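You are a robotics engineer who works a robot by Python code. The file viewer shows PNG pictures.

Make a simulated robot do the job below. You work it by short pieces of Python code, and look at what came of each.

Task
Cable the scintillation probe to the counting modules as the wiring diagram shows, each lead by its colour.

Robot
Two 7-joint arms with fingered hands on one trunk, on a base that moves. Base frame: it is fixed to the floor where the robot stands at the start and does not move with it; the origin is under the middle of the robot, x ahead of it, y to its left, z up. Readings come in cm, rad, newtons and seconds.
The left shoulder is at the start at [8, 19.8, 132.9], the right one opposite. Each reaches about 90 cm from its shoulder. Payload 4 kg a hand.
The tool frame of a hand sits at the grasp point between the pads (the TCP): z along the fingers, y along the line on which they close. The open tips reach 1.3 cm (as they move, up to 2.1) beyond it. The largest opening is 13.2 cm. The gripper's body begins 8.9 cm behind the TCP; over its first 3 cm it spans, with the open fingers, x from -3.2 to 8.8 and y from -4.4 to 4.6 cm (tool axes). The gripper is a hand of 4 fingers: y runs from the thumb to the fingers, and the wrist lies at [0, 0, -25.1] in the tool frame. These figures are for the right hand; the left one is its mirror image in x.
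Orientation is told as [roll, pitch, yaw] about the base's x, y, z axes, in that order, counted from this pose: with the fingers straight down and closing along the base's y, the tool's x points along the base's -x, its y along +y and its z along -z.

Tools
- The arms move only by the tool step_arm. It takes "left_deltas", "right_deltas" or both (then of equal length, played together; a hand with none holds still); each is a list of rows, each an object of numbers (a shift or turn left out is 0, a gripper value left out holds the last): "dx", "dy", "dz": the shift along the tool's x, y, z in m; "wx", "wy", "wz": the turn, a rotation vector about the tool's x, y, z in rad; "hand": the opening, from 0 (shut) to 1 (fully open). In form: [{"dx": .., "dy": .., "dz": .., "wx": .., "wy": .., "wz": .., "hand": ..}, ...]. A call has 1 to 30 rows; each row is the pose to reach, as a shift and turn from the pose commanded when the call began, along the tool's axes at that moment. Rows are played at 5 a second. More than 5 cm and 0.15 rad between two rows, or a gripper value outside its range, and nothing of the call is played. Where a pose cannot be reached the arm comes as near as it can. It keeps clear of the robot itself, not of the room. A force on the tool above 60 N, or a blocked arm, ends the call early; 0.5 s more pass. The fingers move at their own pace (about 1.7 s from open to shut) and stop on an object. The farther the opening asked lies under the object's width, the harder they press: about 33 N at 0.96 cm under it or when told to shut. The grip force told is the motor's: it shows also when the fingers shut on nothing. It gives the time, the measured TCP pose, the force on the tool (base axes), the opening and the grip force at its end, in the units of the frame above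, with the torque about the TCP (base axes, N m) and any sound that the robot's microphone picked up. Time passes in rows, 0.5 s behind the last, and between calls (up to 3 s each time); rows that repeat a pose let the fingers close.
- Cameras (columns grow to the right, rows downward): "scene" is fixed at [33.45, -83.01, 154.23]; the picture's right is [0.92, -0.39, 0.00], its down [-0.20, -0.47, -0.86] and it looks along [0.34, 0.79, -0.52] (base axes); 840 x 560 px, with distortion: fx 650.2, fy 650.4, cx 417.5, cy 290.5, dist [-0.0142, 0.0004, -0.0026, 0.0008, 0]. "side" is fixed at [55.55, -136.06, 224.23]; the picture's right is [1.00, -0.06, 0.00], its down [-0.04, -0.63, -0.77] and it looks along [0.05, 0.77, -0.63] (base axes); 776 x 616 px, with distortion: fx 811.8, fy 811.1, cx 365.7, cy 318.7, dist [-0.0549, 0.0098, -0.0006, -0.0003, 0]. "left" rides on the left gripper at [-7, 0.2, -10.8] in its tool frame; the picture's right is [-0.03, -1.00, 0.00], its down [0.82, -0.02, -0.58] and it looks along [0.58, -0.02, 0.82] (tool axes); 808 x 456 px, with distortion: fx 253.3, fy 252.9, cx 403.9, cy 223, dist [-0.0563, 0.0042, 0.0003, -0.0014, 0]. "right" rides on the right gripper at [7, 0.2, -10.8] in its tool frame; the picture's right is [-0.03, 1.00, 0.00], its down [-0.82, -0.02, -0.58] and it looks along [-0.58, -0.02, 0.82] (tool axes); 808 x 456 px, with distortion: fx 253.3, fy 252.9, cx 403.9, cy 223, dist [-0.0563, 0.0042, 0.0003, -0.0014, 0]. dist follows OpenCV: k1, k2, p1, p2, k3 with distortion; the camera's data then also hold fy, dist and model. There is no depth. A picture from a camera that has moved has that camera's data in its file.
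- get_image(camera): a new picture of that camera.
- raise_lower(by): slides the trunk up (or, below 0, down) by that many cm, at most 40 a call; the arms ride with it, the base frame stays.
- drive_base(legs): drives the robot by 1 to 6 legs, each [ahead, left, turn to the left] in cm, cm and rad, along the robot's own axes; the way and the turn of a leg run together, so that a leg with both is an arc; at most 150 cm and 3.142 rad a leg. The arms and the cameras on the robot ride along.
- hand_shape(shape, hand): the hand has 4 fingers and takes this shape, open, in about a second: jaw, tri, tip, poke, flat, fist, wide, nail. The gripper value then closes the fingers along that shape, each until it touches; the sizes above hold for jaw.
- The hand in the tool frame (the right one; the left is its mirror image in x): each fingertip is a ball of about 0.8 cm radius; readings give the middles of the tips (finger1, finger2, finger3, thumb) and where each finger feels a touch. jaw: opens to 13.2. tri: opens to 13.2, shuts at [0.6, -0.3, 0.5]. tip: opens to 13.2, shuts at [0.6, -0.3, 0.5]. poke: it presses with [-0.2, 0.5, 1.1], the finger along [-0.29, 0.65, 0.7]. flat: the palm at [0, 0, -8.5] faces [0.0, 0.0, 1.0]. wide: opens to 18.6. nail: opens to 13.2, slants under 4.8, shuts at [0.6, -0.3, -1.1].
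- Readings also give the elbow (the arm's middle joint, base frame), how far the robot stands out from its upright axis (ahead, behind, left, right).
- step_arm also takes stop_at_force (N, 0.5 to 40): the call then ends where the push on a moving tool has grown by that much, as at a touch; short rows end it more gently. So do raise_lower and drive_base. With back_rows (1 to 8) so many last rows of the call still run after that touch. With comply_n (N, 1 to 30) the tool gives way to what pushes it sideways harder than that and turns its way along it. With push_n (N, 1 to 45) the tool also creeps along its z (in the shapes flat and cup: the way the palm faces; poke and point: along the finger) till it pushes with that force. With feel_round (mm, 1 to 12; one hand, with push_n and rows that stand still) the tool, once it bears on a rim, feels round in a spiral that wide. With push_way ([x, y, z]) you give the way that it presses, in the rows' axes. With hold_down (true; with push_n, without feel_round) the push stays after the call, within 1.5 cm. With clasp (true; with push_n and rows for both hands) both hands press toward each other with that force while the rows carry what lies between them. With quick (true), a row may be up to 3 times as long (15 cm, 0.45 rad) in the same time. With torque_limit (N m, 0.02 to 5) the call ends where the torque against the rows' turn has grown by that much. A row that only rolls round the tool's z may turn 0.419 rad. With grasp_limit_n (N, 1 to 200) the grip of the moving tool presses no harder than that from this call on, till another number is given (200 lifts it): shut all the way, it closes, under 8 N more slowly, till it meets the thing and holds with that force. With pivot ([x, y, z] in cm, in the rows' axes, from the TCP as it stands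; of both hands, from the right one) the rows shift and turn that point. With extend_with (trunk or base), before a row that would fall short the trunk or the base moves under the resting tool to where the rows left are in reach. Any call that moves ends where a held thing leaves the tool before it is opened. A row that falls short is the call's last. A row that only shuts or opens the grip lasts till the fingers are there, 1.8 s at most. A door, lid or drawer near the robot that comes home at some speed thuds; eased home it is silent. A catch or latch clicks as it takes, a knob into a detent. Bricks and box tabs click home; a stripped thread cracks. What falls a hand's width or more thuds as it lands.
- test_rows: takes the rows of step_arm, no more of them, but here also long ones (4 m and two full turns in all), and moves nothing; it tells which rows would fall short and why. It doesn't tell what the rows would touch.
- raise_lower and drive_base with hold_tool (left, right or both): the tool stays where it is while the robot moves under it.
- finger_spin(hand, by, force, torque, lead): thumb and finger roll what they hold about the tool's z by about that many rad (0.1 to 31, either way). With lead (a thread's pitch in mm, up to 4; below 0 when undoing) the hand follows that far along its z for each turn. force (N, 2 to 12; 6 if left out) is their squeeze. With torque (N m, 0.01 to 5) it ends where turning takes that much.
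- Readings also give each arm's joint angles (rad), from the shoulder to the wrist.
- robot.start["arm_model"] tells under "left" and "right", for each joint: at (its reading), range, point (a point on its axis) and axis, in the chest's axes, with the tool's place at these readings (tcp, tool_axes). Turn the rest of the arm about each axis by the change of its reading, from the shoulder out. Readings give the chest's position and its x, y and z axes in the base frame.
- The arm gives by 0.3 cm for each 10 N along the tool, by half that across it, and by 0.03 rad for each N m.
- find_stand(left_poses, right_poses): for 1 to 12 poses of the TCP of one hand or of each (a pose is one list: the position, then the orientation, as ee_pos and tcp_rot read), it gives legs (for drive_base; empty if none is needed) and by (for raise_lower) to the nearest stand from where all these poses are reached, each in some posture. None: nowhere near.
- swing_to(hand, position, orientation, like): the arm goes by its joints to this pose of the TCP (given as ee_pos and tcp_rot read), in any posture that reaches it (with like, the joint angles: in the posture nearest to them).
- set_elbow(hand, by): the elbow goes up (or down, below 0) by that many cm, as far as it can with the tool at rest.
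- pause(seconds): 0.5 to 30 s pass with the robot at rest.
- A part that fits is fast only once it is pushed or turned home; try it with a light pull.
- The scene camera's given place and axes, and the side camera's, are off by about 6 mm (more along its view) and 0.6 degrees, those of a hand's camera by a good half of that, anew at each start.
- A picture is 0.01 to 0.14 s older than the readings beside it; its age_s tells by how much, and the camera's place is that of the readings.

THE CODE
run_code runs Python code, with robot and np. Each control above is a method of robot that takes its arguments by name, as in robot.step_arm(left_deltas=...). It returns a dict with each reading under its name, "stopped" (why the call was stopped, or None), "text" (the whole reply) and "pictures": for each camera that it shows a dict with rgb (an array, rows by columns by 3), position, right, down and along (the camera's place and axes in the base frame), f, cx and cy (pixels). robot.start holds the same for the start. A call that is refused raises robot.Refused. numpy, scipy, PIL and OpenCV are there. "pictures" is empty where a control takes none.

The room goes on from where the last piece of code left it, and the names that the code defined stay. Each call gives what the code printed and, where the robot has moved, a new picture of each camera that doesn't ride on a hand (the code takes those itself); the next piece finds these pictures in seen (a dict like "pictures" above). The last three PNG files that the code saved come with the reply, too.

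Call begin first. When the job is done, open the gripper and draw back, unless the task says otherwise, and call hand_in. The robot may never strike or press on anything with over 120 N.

Request:
begin()

```text
The code runs in /workdir/runs/start0.
time: 0.0
left_ee_pos: [37.68, 46.3, 98.58]
left_tcp_rot: [-0.002, 0.0, 0.001]
left_contact_force: [0.8, 0.1, 0.7]
left_wrist_torque: [0.0, 0.01, -0.03]
left_finger_gap: 13.19
left_grasp_force: 0.0
left_shape: jaw
left_fingertips: [[-1.81, 7.43, 0.53], [1.85, 7.41, 0.4], [1.73, -7.46, 0.54], [-1.82, -7.49, 0.43]]
left_joint angles: [0.731, -0.34, 1.443, 0.955, 1.855, 2.852, 2.695]
left_elbow: [15.96, 26.9, 112.9]
right_ee_pos: [35.02, -16.62, 98.72]
right_tcp_rot: [0.001, 0.002, -0.001]
right_contact_force: [-0.1, -0.3, -0.5]
right_wrist_torque: [0.0, 0.0, -0.02]
right_finger_gap: 13.21
right_grasp_force: 0.0
right_shape: jaw
right_fingertips: [[1.82, 7.38, 0.46], [-1.85, 7.44, 0.49], [-1.87, -7.45, 0.56], [1.77, -7.45, 0.49]]
right_joint angles: [-0.117, -1.023, 1.658, 1.421, 1.855, 2.85, 0.401]
right_elbow: [6.6, -19.72, 112.79]
trunk travel left (down, up): [-73.8, 10.2]
robot x, y, heading: [-0.16, 0.08, -0.002]
stands out: [47.1, 27.5, 54.6, 27.5]
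chest position: [0.1, 0.11, 132.99]
chest axes: [[1.0, 0.0, -0.0011], [0.0, 1.0, -0.0006], [0.0011, 0.0006, 1.0]]
at 0 s; pictures: scene, side
```

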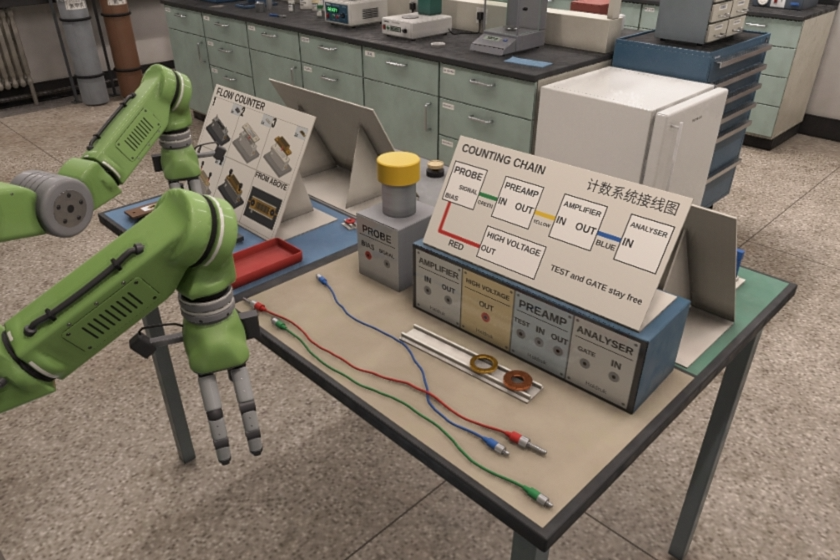

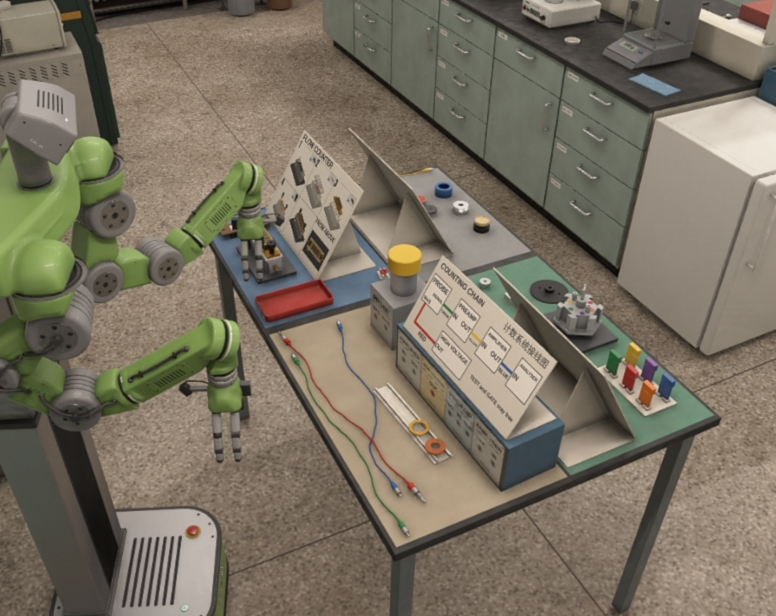

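```python
from PIL import Image
import cv2, json
print(robot.start.keys())
for k,v in robot.start['pictures'].items():
    print(k,{a:(b if a!='rgb' else b.shape) for a,b in v.items()})
print(json.dumps(robot.start['arm_model'],default=str))
def crop(img,x0,y0,x1,y1,s,name):
    c=img[y0:y1,x0:x1]
    c=cv2.resize(c,None,fx=s,fy=s,interpolation=cv2.INTER_CUBIC)
    Image.fromarray(c).save(name)
sc=robot.start['pictures']['scene']['rgb']; sd=robot.start['pictures']['side']['rgb']
crop(sc,340,120,720,420,3,'a.png')
crop(sc,230,260,600,530,3,'b.png')
crop(sd,250,230,600,560,3,'c.png')
```

```text
dict_keys(['stopped', 'text', 'time', 'left_ee_pos', 'left_tcp_rot', 'left_contact_force', 'left_wrist_torque', 'left_finger_gap', 'left_grasp_force', 'left_shape', 'left_fingertips', 'left_joint angles', 'left_elbow', 'right_ee_pos', 'right_tcp_rot', 'right_contact_force', 'right_wrist_torque', 'right_finger_gap', 'right_grasp_force', 'right_shape', 'right_fingertips', 'right_joint angles', 'right_elbow', 'trunk travel left (down, up)', 'robot x, y, heading', 'stands out', 'chest position', 'chest axes', 'pictures', 'arm_model'])
scene {'position': array([ 33.45, -83.01, 154.23]), 'right': array([ 0.92 , -0.392,  0.   ]), 'down': array([-0.2021, -0.4743, -0.8569]), 'along': array([ 0.3359,  0.7883, -0.5155]), 'f': 650.2, 'cx': 417.5, 'cy': 290.5, 'fy': 650.4, 'dist': array([-0.0142,  0.0004, -0.0026,  0.0008,  0.    ]), 'model': 'radial', 'age_s': 0.049, 'rgb': (560, 840, 3)}
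right {'position': array([ 28.09, -16.55, 109.48]), 'right': array([ 2.380e-02,  9.997e-01, -6.000e-04]), 'down': array([ 0.8158, -0.0191,  0.578 ]), 'along': array([ 0.5778, -0.0143, -0.816 ]), 'f': 253.3, 'cx': 403.9, 'cy': 223.0, 'fy': 252.9, 'dist': array([-0.0563,  0.0042,  0.0003, -0.0014,  0.    ]), 'model': 'radial', 'age_s': 0.018, 'rgb': (456, 808, 3)}
left {'position': array([ 44.55,  46.49, 109.49]), 'right': array([ 0.0245, -0.9997,  0.0019]), 'down': array([-0.8157, -0.0189,  0.5782]), 'along': array([-0.5779, -0.0158, -0.816 ]), 'f': 253.3, 'cx': 403.9, 'cy': 223.0, 'fy': 252.9, 'dist': array([-0.0563,  0.0042,  0.0003, -0.0014,  0.    ]), 'model': 'radial', 'age_s': 0.031, 'rgb': (456, 808, 3)}
side {'position': array([  55.55, -136.06,  224.23]), 'right': array([ 0.9979, -0.0647,  0.    ]), 'down': array([-0.041 , -0.632 , -0.7739]), 'along': array([ 0.0501,  0.7722, -0.6334]), 'f': 811.8, 'cx': 365.7, 'cy': 318.7, 'fy': 811.1, 'dist': array([-0.0549,  0.0098, -0.0006, -0.0003,  0.    ]), 'model': 'radial', 'age_s': 0.044, 'rgb': (616, 776, 3)}
{"left": {"at": [0.73077, -0.34069, 1.44356, 0.95557, 1.85528, 2.85117, 2.69531], "range": [[-1.8675, 1.8675], [-1.15192, 2.16421], [-0.45379, 1.65806], [0.03491, 2.56563], [-2.86234, 2.86234], [-2.86234, 2.86234], [-3.00197, 3.00197]], "point": [[7.84, 19.66, 10.04], [7.85, 19.67, 0.04], [3.69, 15.93, -15.8], [16.07, 27.02, -20.14], [23.75, 33.91, -18.73], [37.38, 46.14, -8.99], [37.39, 46.14, -15.99]], "axis": [[-0.0011, -0.0006, 1.0], [0.6675, -0.7446, 0.0003], [0.6675, -0.7446, 0.0003], [0.6675, -0.7446, 0.0003], [-0.6573, -0.5894, -0.4697], [-0.7818, -0.3742, 0.4988], [-0.0014, -0.0008, 1.0]], "slides": [false, false, false, false, false, false, false], "tcp": [37.42, 46.16, -34.12], "tool_axes": [[-1.0, -0.0001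, -0.0014], [-0.0001, 1.0, 0.0008], [0.0014, 0.0008, -1.0]]}, "right": {"at": [-0.11606, -1.02189, 1.65876, 1.42122, 1.85616, 2.8503, 0.40143], "range": [[-1.8675, 1.8675], [-1.15192, 2.16421], [-0.45379, 1.65806], [0.03491, 2.56563], [-2.86234, 2.86234], [-2.86234, 2.86234], [-3.00197, 3.00197]], "point": [[7.84, -19.85, 10.01], [7.85, -19.84, 0.01], [-6.37, -21.49, -8.77], [6.44, -19.99, -20.11], [16.68, -18.8, -18.72], [34.88, -16.68, -8.98], [34.89, -16.68, -15.98]], "axis": [[0.0011, 0.0006, -1.0], [0.1158, -0.9933, -0.0005], [0.1158, -0.9933, -0.0005], [0.1158, -0.9933, -0.0005], [0.8772, 0.1021, 0.4691], [0.7977, 0.3386, -0.4991], [0.0011, 0.0006, -1.0]], "slides": [false, false, false, false, false, false, false], "tcp": [34.91, -16.67, -34.12], "tool_axes": [[-1.0, 0.0, -0.0011], [0.0, 1.0, 0.0006], [0.0011, 0.0006, -1.0]]}}
at 0 s; pictures: a.png, b.png, c.png
```

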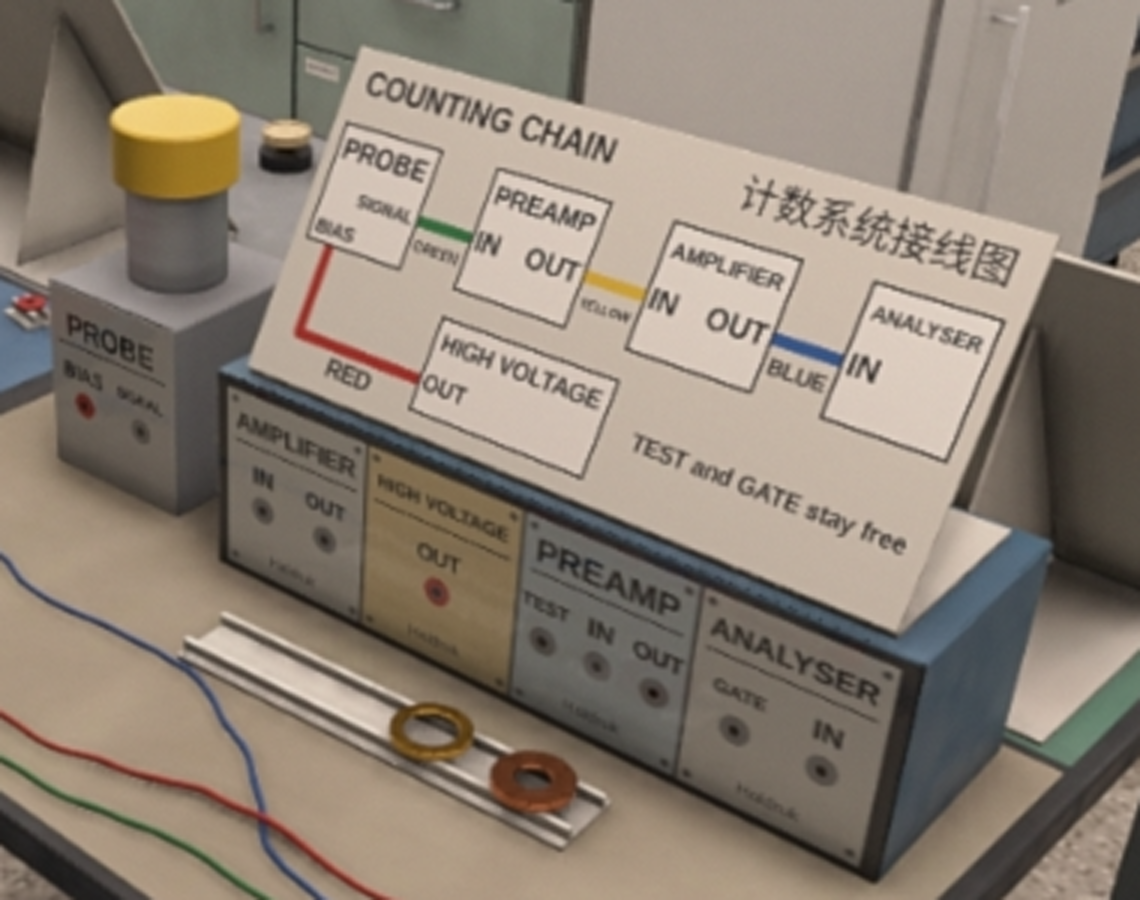

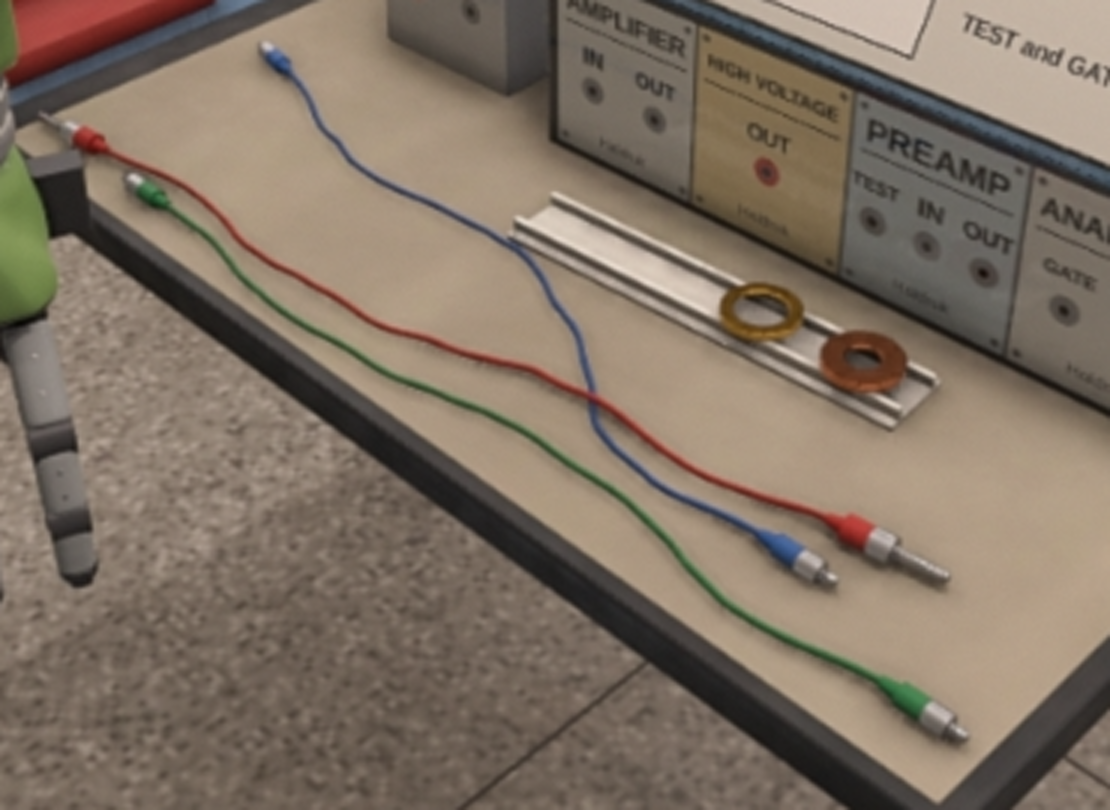

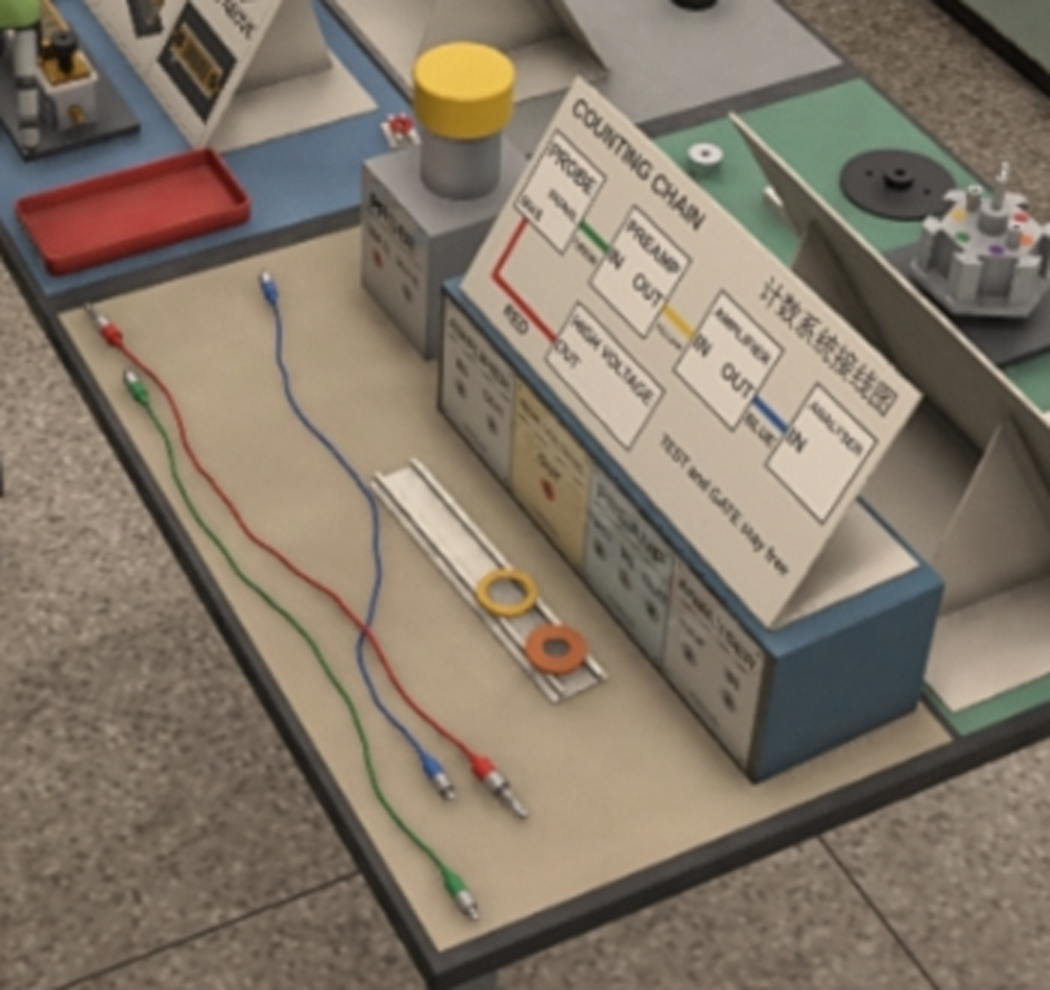

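```python
crop(sd,330,120,560,300,5,'a.png')
crop(sd,190,120,400,340,5,'b.png')
l=robot.start['pictures']['left']['rgb']; r=robot.start['pictures']['right']['rgb']
Image.fromarray(np.vstack([l,r])).save('c.png')
```

```text
at 0 s; pictures: a.png, b.png, c.png
```

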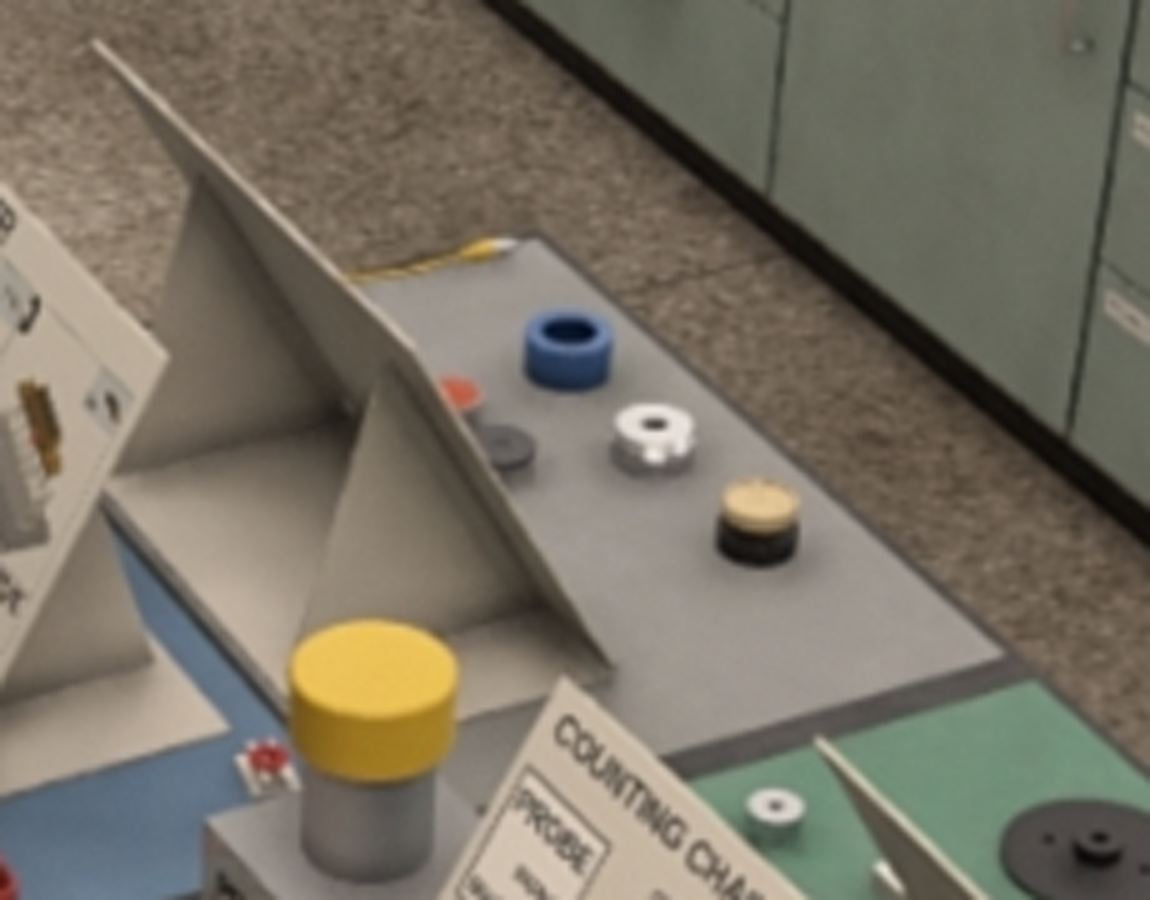

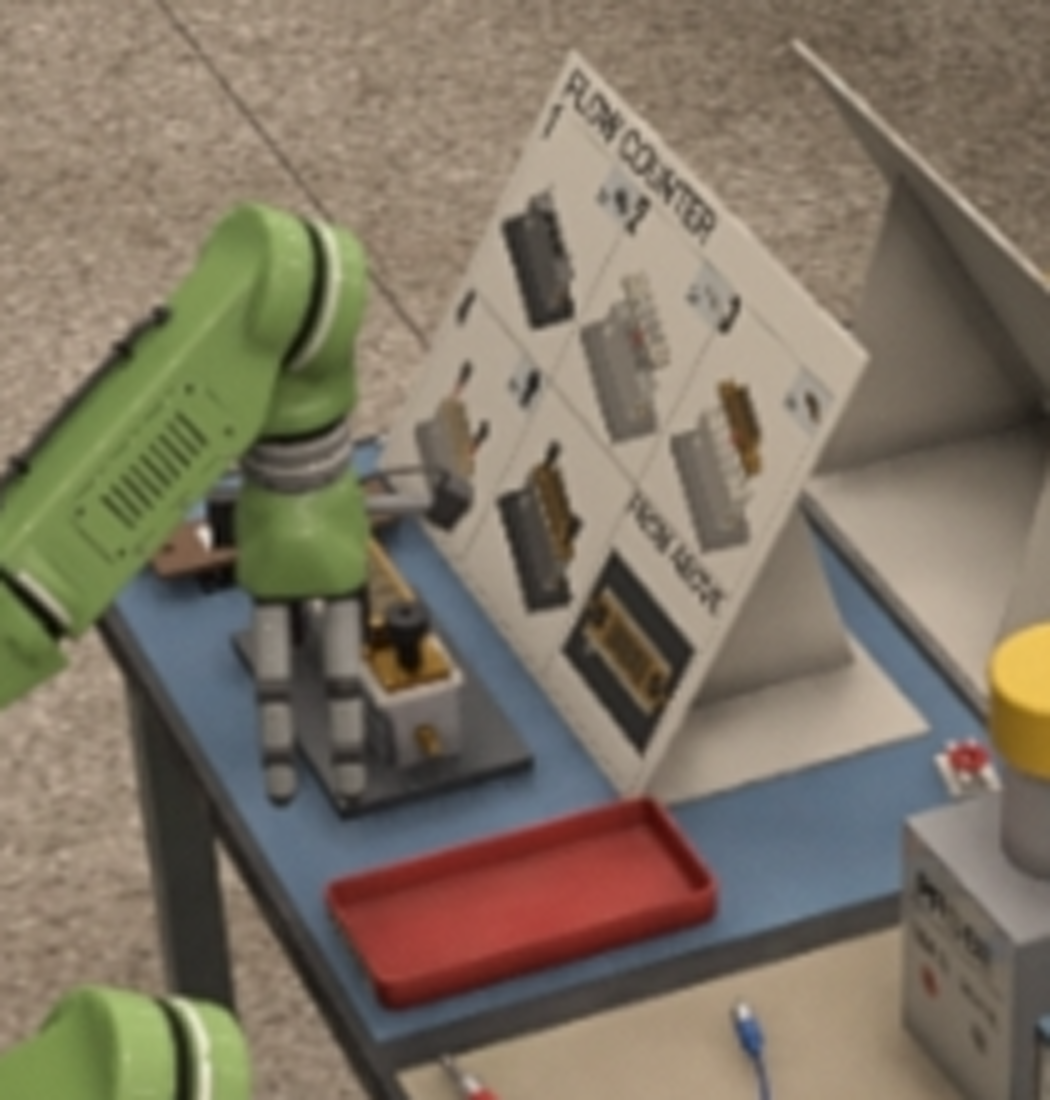

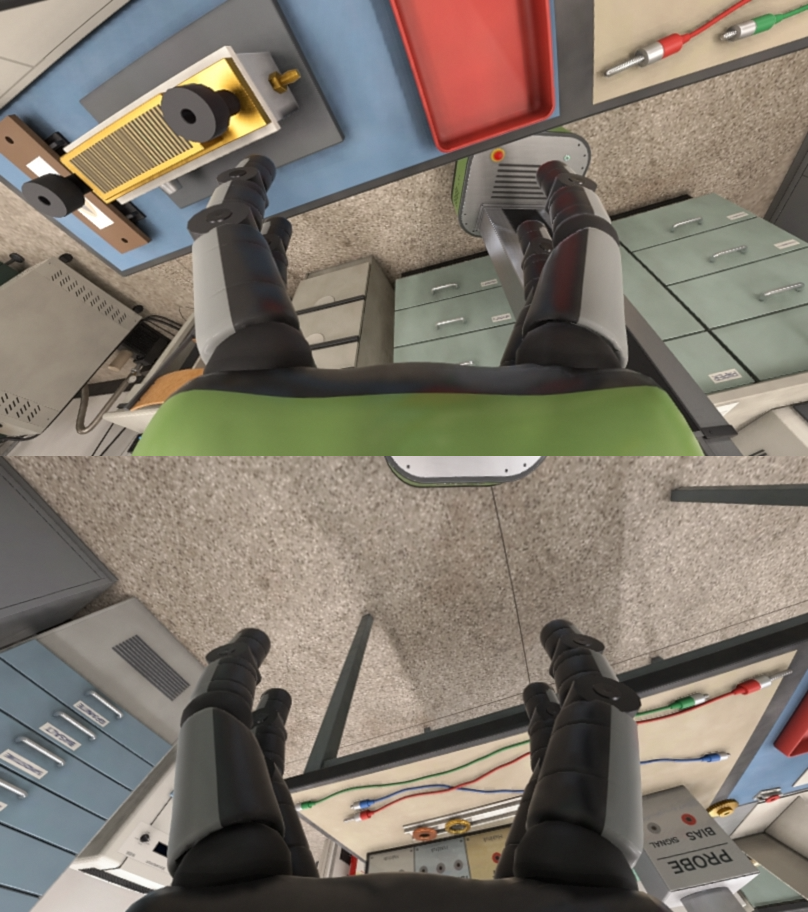

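```python
from scipy.spatial.transform import Rotation as Rot
def KD(c):
    return np.array([[c['f'],0,c['cx']],[0,c.get('fy',c['f']),c['cy']],[0,0,1.]]),np.array(c['dist'],float)
def camR(c): return np.array([c['right'],c['down'],c['along']],float)
def ray(c,uv):
    K,D=KD(c)
    p=cv2.undistortPointsIter(np.array([[uv]],float),K,D,None,None,(3,100,1e-9))[0,0]
    d=camR(c).T@np.array([p[0],p[1],1.]); return np.array(c['position'],float),d/np.linalg.norm(d)
def proj(c,P):
    K,D=KD(c); P=np.atleast_2d(np.array(P,float))
    q=(P-c['position'])@camR(c).T
    return cv2.projectPoints(q,np.zeros(3),np.zeros(3),K,D)[0][:,0].squeeze()
def tri(*obs):
    A=np.zeros((3,3));b=np.zeros(3);rs=[]
    for c,uv in obs:
        o,d=ray(c,uv);M=np.eye(3)-np.outer(d,d);A+=M;b+=M@o;rs.append((o,M))
    P=np.linalg.solve(A,b)
    return P,[round(float(np.linalg.norm(M@(P-o))),2) for o,M in rs]
def onz(c,uv,z):
    o,d=ray(c,uv);return o+d*(z-o[2])/d[2]
np.set_printoptions(precision=2,suppress=True,linewidth=150)
S0=robot.start['pictures']
SC,SD=S0['scene'],S0['side']
def A_(u,v): return (340+(u+.5)/3-.5,120+(v+.5)/3-.5)
def B_(u,v): return (230+(u+.5)/3-.5,260+(v+.5)/3-.5)
def C_(u,v): return (250+(u+.5)/3-.5,230+(v+.5)/3-.5)
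pts={'bias':(A_(85,405),C_(377,258)),'sig':(A_(141,431),C_(408,294)),'ampin':(A_(262,510),C_(461,387)),'ampout':(A_(324,540),C_(492,424)),
'hv':(A_(436,592),C_(547,490)),'test':(A_(542,640),C_(599,548)),'prein':(A_(596,665),C_(625,578)),'preout':(A_(653,692),C_(652,609)),
'gate':(A_(733,730),C_(690,654)),'anin':(A_(821,770),C_(731,702)),
'boxBR':(A_(876,880),C_(756,782)),'boxBL':(A_(221,560),C_(440,410)),'probeBR':(A_(178,513),C_(428,358)),
'gR':(B_(966,738),C_(476,915)),'bR':(B_(836,583),C_(452,796)),'rR':(B_(948,578),C_(524,814)),'bL':(B_(263,44),C_(264,274)),'gL':(B_(128,177),C_(128,372)),'rL':(B_(42,116),C_(88,305)),
'corner':((545,541),(396,553)),'cornerFR':((796,285),(719,420)),'cardTL':(A_(362,46),C_(578,77)),'cardTR':(A_(1058,236),C_(921,396)),'cardBR':(A_(900,632),C_(773,626))}
P0={}
for k,(a,b) in pts.items():
    P,e=tri((SC,a),(SD,b));P0[k]=P;print(k,P,e)
```

```text
bias [68.05 21.82 95.85] [0.26, 0.26]
sig [70.22 17.3  95.69] [0.36, 0.36]
ampin [73.51  6.1  95.32] [0.37, 0.37]
ampout [75.52  1.88 95.15] [0.38, 0.38]
hv [78.89 -5.43 95.06] [0.47, 0.47]
test [ 82.02 -11.46  94.81] [0.48, 0.48]
prein [ 83.52 -14.42  94.68] [0.51, 0.51]
preout [ 85.06 -17.42  94.5 ] [0.51, 0.51]
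gate [ 87.15 -21.51  94.21] [0.59, 0.59]
anin [ 89.32 -25.81  94.01] [0.68, 0.68]
boxBR [ 91.08 -28.99  88.96] [0.62, 0.62]
boxBL [72.18  8.96 90.42] [0.48, 0.48]
probeBR [71.79 15.18 90.48] [0.4, 0.4]
gR [ 70.32 -39.3   89.6 ] [0.55, 0.55]
bR [ 69.56 -29.88  90.16] [0.48, 0.48]
rR [ 74.36 -31.61  90.08] [0.54, 0.54]
bL [58.62 24.95 92.01] [0.24, 0.24]
gL [47.15 12.73 92.23] [0.15, 0.15]
rL [43.77 21.23 92.35] [0.12, 0.12]
corner [ 67.67 -42.21  87.74] [0.5, 0.5]
cornerFR [145.74 -11.55  88.41] [0.92, 0.92]
cardTL [ 82.25  12.59 120.08] [0.29, 0.29]
cardTR [ 99.57 -23.01 119.42] [0.48, 0.48]
cardBR [ 91.08 -27.01 102.69] [0.46, 0.46]
at 0 s; pictures: none, as the robot has not moved
```

```python
crop(l,560,0,808,130,4,'a.png')
crop(r,600,180,808,456,4,'b.png')
crop(r,270,290,540,430,4,'c.png')
```

```text
at 0 s; pictures: a.png, b.png, c.png
```

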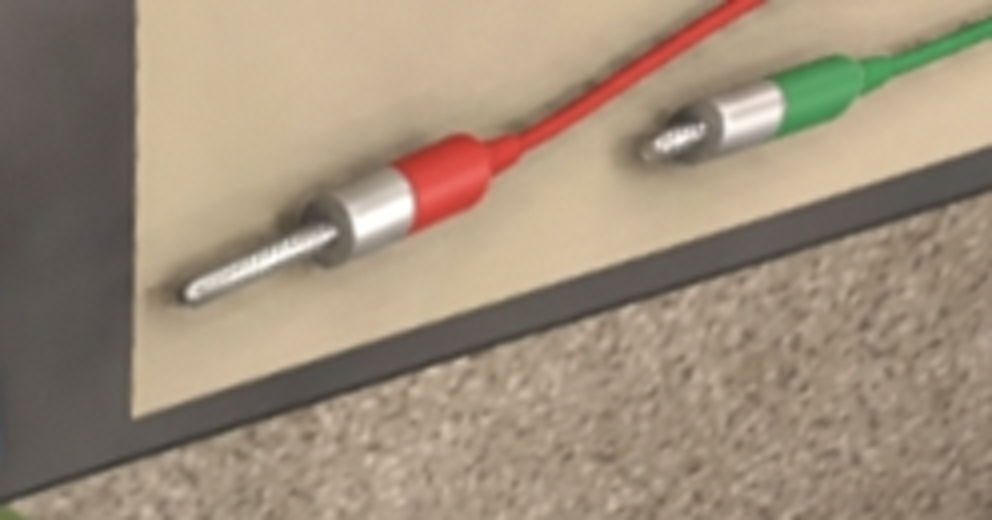

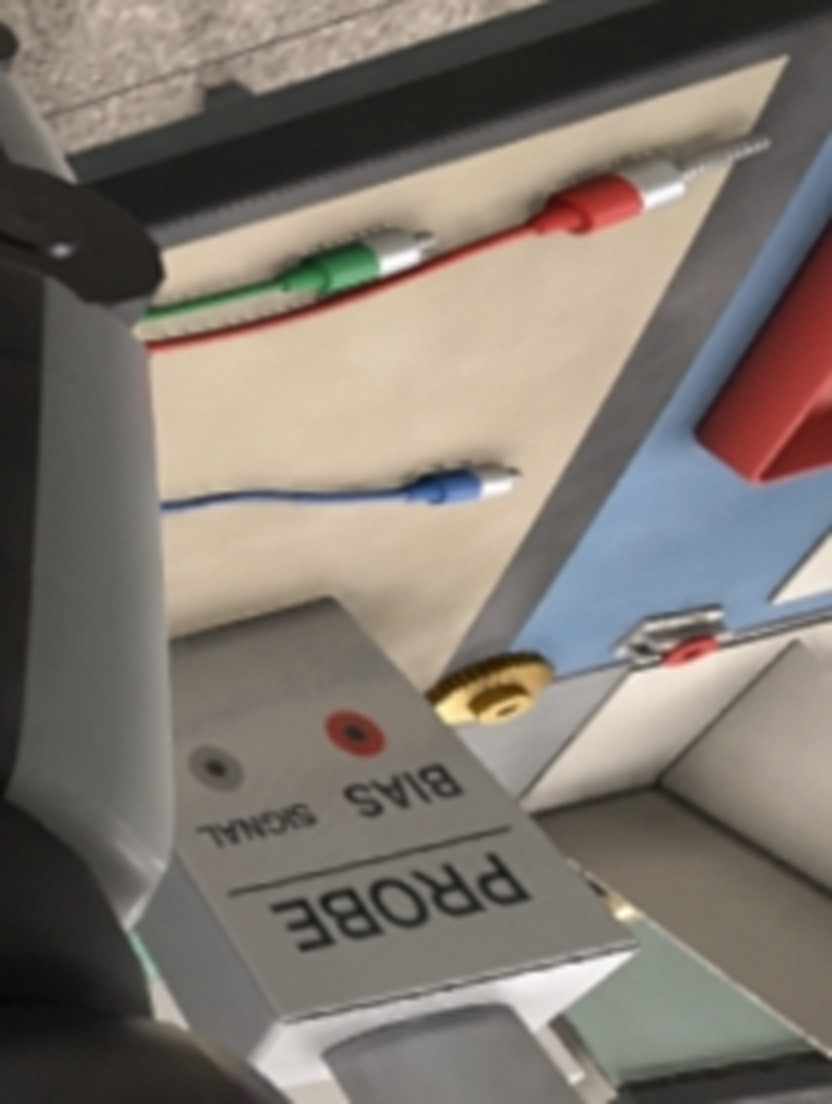

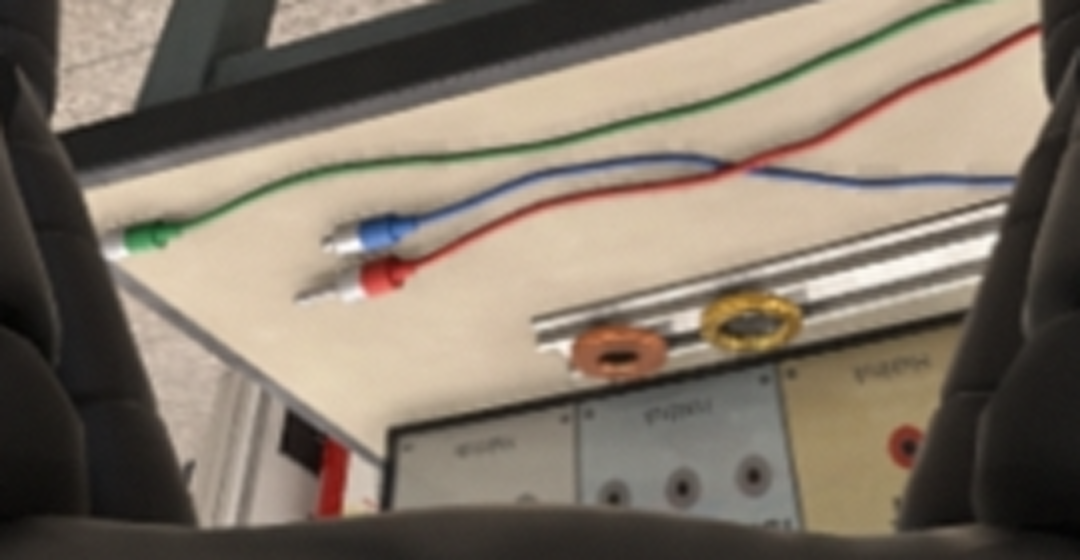

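```python
L0,R0=S0['left'],S0['right']
def cr(x0,y0,s): return lambda u,v:(x0+(u+.5)/s-.5,y0+(v+.5)/s-.5)
a=cr(560,0,4);b=cr(600,180,4);c=cr(270,290,4)
ex={'rL':[(L0,a(184,294)),(R0,b(768,143))],'gL':[(L0,a(648,153)),(R0,b(434,238))],'bL':[(R0,b(520,474))],'bias':[(R0,b(355,733))],'sig':[(R0,b(217,767))],
'bR':[(R0,c(323,243))],'rR':[(R0,c(295,296))],'preout':[(R0,c(614,497))],'prein':[(R0,c(683,487))],'test':[(R0,c(754,474))],'hv':[(R0,c(909,446))],'boxBR':[(R0,c(388,428))]}
for k in ex:
    print(k,*tri((SC,pts[k][0]),(SD,pts[k][1]),*ex[k]), *tri((SC,pts[k][0]),*ex[k]))
print(tri(*ex['rL']),tri(*ex['gL']))
print('matcorner',tri((L0,a(132,418)),(R0,b(789,56)),(SD,C_(60,314))))
```

```text
rL [43.79 29.7  86.82] [0.91, 1.37, 0.32, 0.78] [44.02 30.39 87.19] [0.56, 0.27, 0.31]
gL [47.35 20.62 86.6 ] [1.01, 1.24, 0.37, 0.67] [47.58 21.3  86.86] [0.67, 0.52, 0.17]
bL [59.07 31.57 87.78] [1.08, 1.13, 1.0] [60.91 36.08 86.1 ] [0.25, 0.25]
bias [68.87 27.28 92.42] [0.99, 1.03, 0.77] [70.51 30.1  91.62] [0.12, 0.12]
sig [71.17 22.64 92.25] [0.97, 1.13, 0.79] [72.73 25.06 91.61] [0.08, 0.08]
bR [ 70.61 -27.17  87.07] [0.73, 0.96, 0.38] [ 71.29 -26.82  86.99] [0.21, 0.21]
rR [ 75.47 -29.16  87.16] [0.82, 0.95, 0.32] [ 76.16 -28.82  87.1 ] [0.31, 0.31]
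preout [ 86.38 -14.61  91.94] [0.82, 1.01, 0.46] [ 87.34 -14.01  91.85] [0.18, 0.18]
prein [ 84.84 -11.37  92.01] [0.82, 1.05, 0.49] [ 85.85 -10.7   91.91] [0.16, 0.16]
test [83.35 -8.15 92.  ] [0.84, 1.05, 0.51] [84.41 -7.39 91.86] [0.15, 0.15]
hv [80.2  -1.58 92.02] [0.86, 1.12, 0.61] [81.37 -0.58 91.83] [0.08, 0.08]
boxBR [ 92.37 -26.92  86.65] [0.81, 1.01, 0.4] [ 93.21 -26.5   86.6 ] [0.25, 0.25]
(array([43.74, 30.45, 87.3 ]), [0.01, 0.01]) (array([47.21, 21.3 , 86.92]), [0.18, 0.18])
matcorner (array([41.01, 29.19, 85.82]), [0.3, 0.91, 0.91])
at 0 s; pictures: none, as the robot has not moved
```

```python
def ortho(c,z,xr,yr,res,grid=None,name=None):
    # image: up = +x, left=+y
    xs=np.arange(xr[1],xr[0],-res); ys=np.arange(yr[1],yr[0],-res)
    Y,X=np.meshgrid(ys,xs)
    P=np.stack([X,Y,np.full_like(X,z,dtype=float)],-1).reshape(-1,3)
    q=(P-c['position'])@camR(c).T
    K,D=KD(c); x=q[:,0]/q[:,2]; y=q[:,1]/q[:,2]; r2=x*x+y*y
    f=1+D[0]*r2+D[1]*r2*r2
    xd=x*f+2*D[2]*x*y+D[3]*(r2+2*x*x); yd=y*f+D[2]*(r2+2*y*y)+2*D[3]*x*y
    u=K[0,0]*xd+K[0,2]; v=K[1,1]*yd+K[1,2]
    bad=(q[:,2]<=0.1)|(r2>6); u[bad]=-9;v[bad]=-9
    im=cv2.remap(c['rgb'],u.reshape(X.shape).astype('f4'),v.reshape(X.shape).astype('f4'),cv2.INTER_CUBIC)
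    if grid:
        for gx in np.arange(np.ceil(xr[0]/grid)*grid,xr[1],grid):
            i=int(round((xr[1]-gx)/res)); cv2.line(im,(0,i),(im.shape[1],i),(0,255,255),1); cv2.putText(im,'%g'%gx,(2,i-2),0,.45,(255,255,0),1)
        for gy in np.arange(np.ceil(yr[0]/grid)*grid,yr[1],grid):
            j=int(round((yr[1]-gy)/res)); cv2.line(im,(j,0),(j,im.shape[0]),(0,255,255),1); cv2.putText(im,'%g'%gy,(j+2,12),0,.45,(255,255,0),1)
    if name: Image.fromarray(im).save(name)
    return im
ortho(SD,86.3,(-20,180),(-70,170),0.22,20,'a.png')
ortho(SD,0,(-150,300),(-100,400),0.5,50,'b.png')
ortho(L0,0,(-200,150),(-150,300),0.5,50,'c.png')
print(onz(SD,(432,169),87),onz(SD,(437,168),86.3),onz(SD,(719,420),86.3),onz(SD,(396,553),86.3),onz(SD,(210,240),86.3),onz(L0,(122,275),86.3))
```

```text
[ 94.56 111.3   87.  ] [ 96.59 113.17  86.3 ] [146.9  -10.86  86.3 ] [ 67.71 -41.83  86.3 ] [21.51 73.02 86.3 ] [18.12 85.94 86.3 ]
at 0 s; pictures: a.png, b.png, c.png
```

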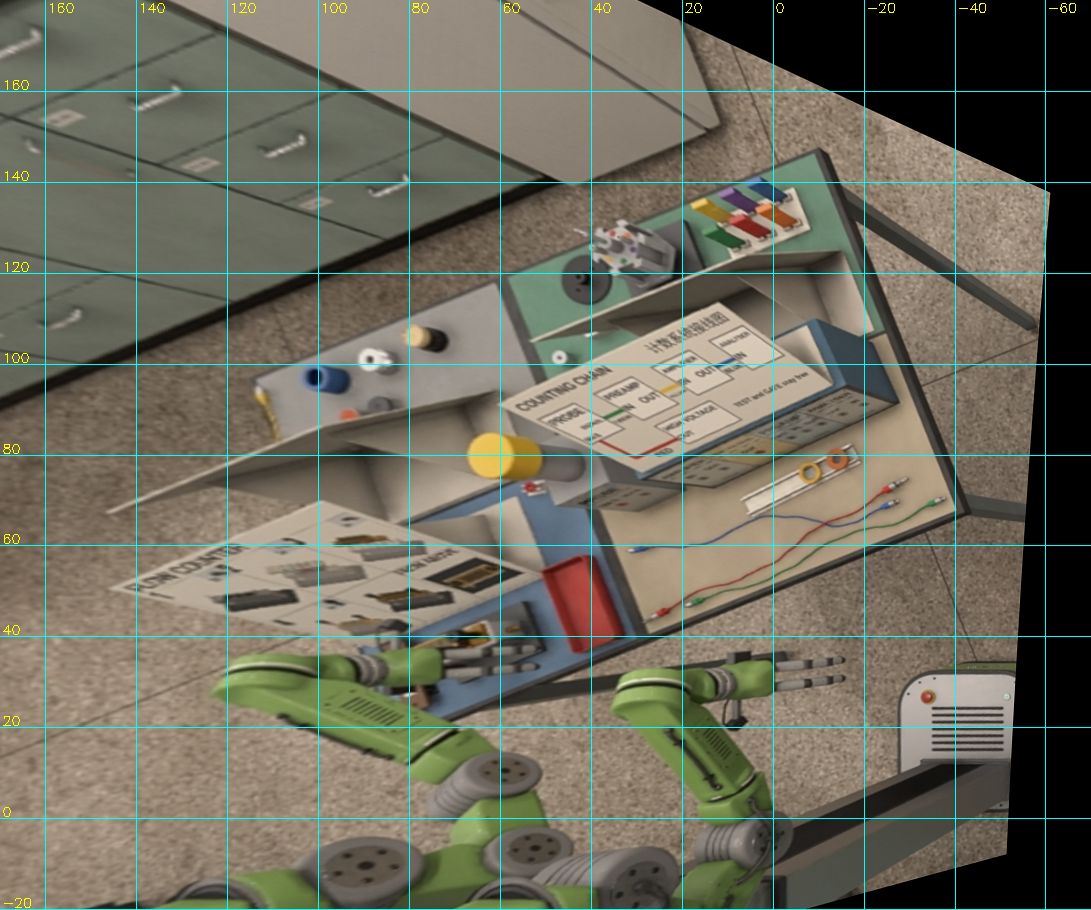

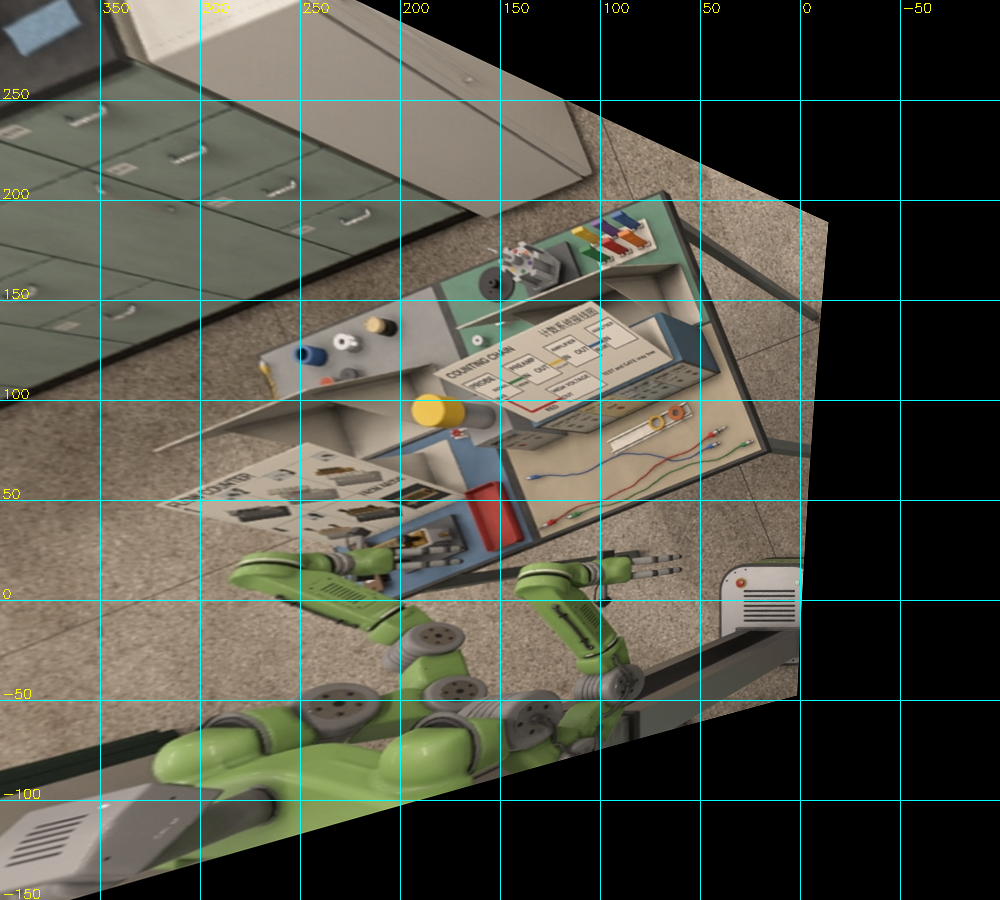

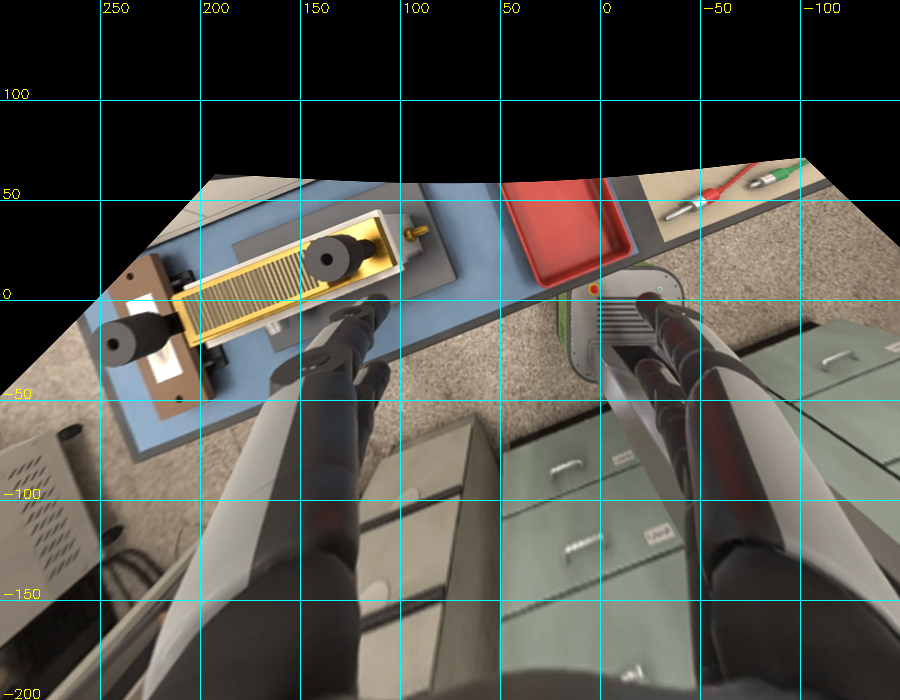

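```python
Rb=np.diag([-1.,1,-1])
ST={'r':robot.start}
def upd(r):
    ST['r']=r; return r
def rpy2R(rpy): return Rot.from_euler('xyz',rpy).as_matrix()@Rb
def R2rpy(R): return Rot.from_matrix(R@Rb.T).as_euler('xyz')
def pose(h,r=None):
    r=r or ST['r']; return np.array(r[h+'_ee_pos'],float),rpy2R(r[h+'_tcp_rot'])
TH=np.radians(21.3)
def Rz(a): return Rot.from_euler('z',a).as_matrix()
def Ry(a): return Rot.from_euler('y',a).as_matrix()
def Rx(a): return Rot.from_euler('x',a).as_matrix()
RT=Rz(TH)
def W(u,v,z): return RT@np.array([u,v,z],float)
def T(P): return np.array(P,float)@RT
def mkrows(p0,R0,p1,R1,step=3.0,astep=0.12,hand=None,n=None):
    d=R0.T@(np.array(p1)-p0); w=Rot.from_matrix(R0.T@R1).as_rotvec()
    if n is None: n=max(1,int(np.ceil(max(np.linalg.norm(d)/step,np.linalg.norm(w)/astep))))
    rows=[]
    for i in range(1,n+1):
        s=i/n; row=dict(zip(['dx','dy','dz'],map(float,d*s/100))); row.update(zip(['wx','wy','wz'],map(float,w*s)))
        if hand is not None: row['hand']=float(hand)
        rows.append(row)
    return rows
def show(h,r=None):
    r=r or ST['r']; p,R=pose(h,r)
    print(h,'uvz',T(p),'rpy',r[h+'_tcp_rot'],'F(uvz)',T(r[h+'_contact_force']),'gap',r[h+'_finger_gap'],'grip',r[h+'_grasp_force'],'q',r[h+'_joint angles'],'elb',T(r[h+'_elbow']),'stopped',r['stopped'])
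def move(h,p1,R1=None,step=3.0,astep=0.12,hand=None,verbose=True,**kw):
    for it in range(4):
        p0,R0=pose(h)
        R1_=R0 if R1 is None else R1
        rows=mkrows(p0,R0,p1,R1_,step,astep,hand)
        r=upd(robot.step_arm(**{h+'_deltas':rows[:30]},**kw))
        if r['stopped'] or len(rows)<=30: break
    p,R=pose(h)
    e=np.linalg.norm(p-p1); ea=np.linalg.norm(Rot.from_matrix(R.T@R1_).as_rotvec())
    if verbose: show(h); print('   err %.2f cm %.3f rad'%(e,ea))
    return r
def test(h,p1,R1):
    p0,R0=pose(h)
    r=robot.test_rows(**{h+'_deltas':mkrows(p0,R0,p1,R1,n=10)}); return r['text']
def img(cam):
    r=robot.get_image(camera=cam); return r['pictures'][cam]
p,R=pose('left')
r=move('left',p+np.array([0,0,12]))
print(r['text']); print(r['pictures'].keys())
for s in ['tip','tri','nail']:
    r=upd(robot.hand_shape(shape=s,hand='right')); print(s,r['right_finger_gap'],r['right_fingertips'])
    for o in [0.3,0.1,0]:
        r=upd(robot.step_arm(right_deltas=[{'hand':o}])); print(s,o,r['right_finger_gap'],r['right_fingertips'])
        if o==0.1:
            ST[s]=(img('right'),img('scene'))
Image.fromarray(np.vstack([ST[s][0]['rgb'] for s in ['tip','tri','nail']])).save('a.png')
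Image.fromarray(np.hstack([cv2.resize(ST[s][1]['rgb'][300:480,150:300],None,fx=3,fy=3,interpolation=cv2.INTER_CUBIC) for s in ['tip','tri','nail']])).save('b.png')
```

```text
left uvz [ 51.93  29.41 102.06] rpy [0.007, 0.0, 0.0] F(uvz) [-0.26  0.42 -0.1 ] gap 13.19 grip 0.0 q [0.728, -0.374, 1.651, 0.792, 1.827, 2.876, 2.674] elb [ 25.18  19.32 115.73] stopped None
   err 8.52 cm 0.009 rad
time: 1.6
left_ee_pos: [37.7, 46.27, 102.06]
left_tcp_rot: [0.007, 0.0, 0.0]
left_contact_force: [-0.4, 0.3, -0.1]
left_wrist_torque: [-0.03, 0.02, 0.01]
left_finger_gap: 13.19
left_grasp_force: 0.0
left_shape: jaw
left_fingertips: [[-1.81, 7.43, 0.53], [1.85, 7.41, 0.4], [1.73, -7.46, 0.54], [-1.82, -7.49, 0.43]]
left_joint angles: [0.728, -0.374, 1.651, 0.792, 1.827, 2.876, 2.674]
left_elbow: [16.44, 27.15, 115.73]
left hand out of reach, approached as far as the arm can: row 2 (row 2: joint 3, 6 at its end (1 is at the shoulder); short by 1.3 cm and 0.0 rad)
right_ee_pos: [35.0, -16.61, 98.67]
right_tcp_rot: [-0.001, 0.002, -0.001]
right_contact_force: [0.4, 0.5, 0.4]
right_wrist_torque: [-0.01, 0.01, 0.0]
right_finger_gap: 13.21
right_grasp_force: 0.1
right_shape: jaw
right_fingertips: [[1.82, 7.38, 0.46], [-1.85, 7.44, 0.49], [-1.87, -7.45, 0.56], [1.77, -7.45, 0.49]]
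right_joint angles: [-0.117, -1.021, 1.658, 1.421, 1.855, 2.85, 0.401]
right_elbow: [6.6, -19.72, 112.79]
left joints allow a turn about the tool's z of: [5.585, -0.175]
trunk travel left (down, up): [-73.8, 10.2]
robot x, y, heading: [-0.16, 0.08, -0.002]
stands out: [47.1, 27.5, 54.6, 27.5]
chest position: [0.09, 0.1, 132.99]
chest axes: [[1.0, 0.0, -0.0011], [0.0, 1.0, -0.0006], [0.0011, 0.0006, 1.0]]
dict_keys([])
tip 13.21 [[1.82, 7.38, 0.46], [-1.85, 7.44, 0.49], [-1.87, -7.45, 0.56], [1.77, -7.45, 0.49]]
tip 0.3 3.96 [[1.82, 2.78, 0.56], [-1.82, 2.76, 0.51], [-1.8, -2.77, 0.46], [1.76, -2.8, 0.44]]
tip 0.1 1.28 [[1.72, 0.96, 0.43], [-1.71, 1.06, 0.38], [-1.88, -1.07, 0.36], [1.74, -1.23, 0.33]]
tip 0 0.0 [[1.72, 0.65, 0.53], [-1.72, 0.53, 0.54], [-1.81, -0.53, 0.48], [1.77, -0.4, 0.48]]
tri 12.17 [[1.8, 6.46, 0.84], [-1.81, 6.89, 0.68], [-1.76, -6.92, 0.69], [1.81, -6.79, 0.76]]
tri 0.3 3.89 [[1.81, 2.55, 0.55], [-1.84, 2.57, 0.49], [-1.81, -2.6, 0.49], [1.86, -2.74, 0.49]]
tri 0.1 1.33 [[1.82, 1.46, 0.48], [-1.83, 1.33, 0.43], [-1.85, -1.42, 0.51], [1.81, -1.37, 0.59]]
tri 0 0.0 [[1.76, 0.52, 0.4], [-1.82, 0.5, 0.48], [-1.77, -0.51, 0.42], [1.83, -0.39, 0.36]]
nail 12.47 [[1.74, 6.91, 0.65], [-1.85, 7.0, 0.71], [-1.78, -7.05, 0.67], [1.78, -7.06, 0.72]]
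nail 0.3 3.9 [[1.87, 2.76, -1.13], [-1.81, 2.82, -1.16], [-1.82, -2.79, -1.11], [1.75, -2.82, -1.11]]
nail 0.1 1.2 [[1.87, 1.3, -1.1], [-1.82, 1.25, -1.06], [-1.91, -1.29, -1.1], [1.8, -1.43, -1.14]]
nail 0 0.0 [[1.78, 0.55, -1.13], [-1.77, 0.63, -1.11], [-1.81, -0.55, -1.12], [1.78, -0.47, -1.19]]
at 19 s; pictures: scene, side, a.png, b.png
```

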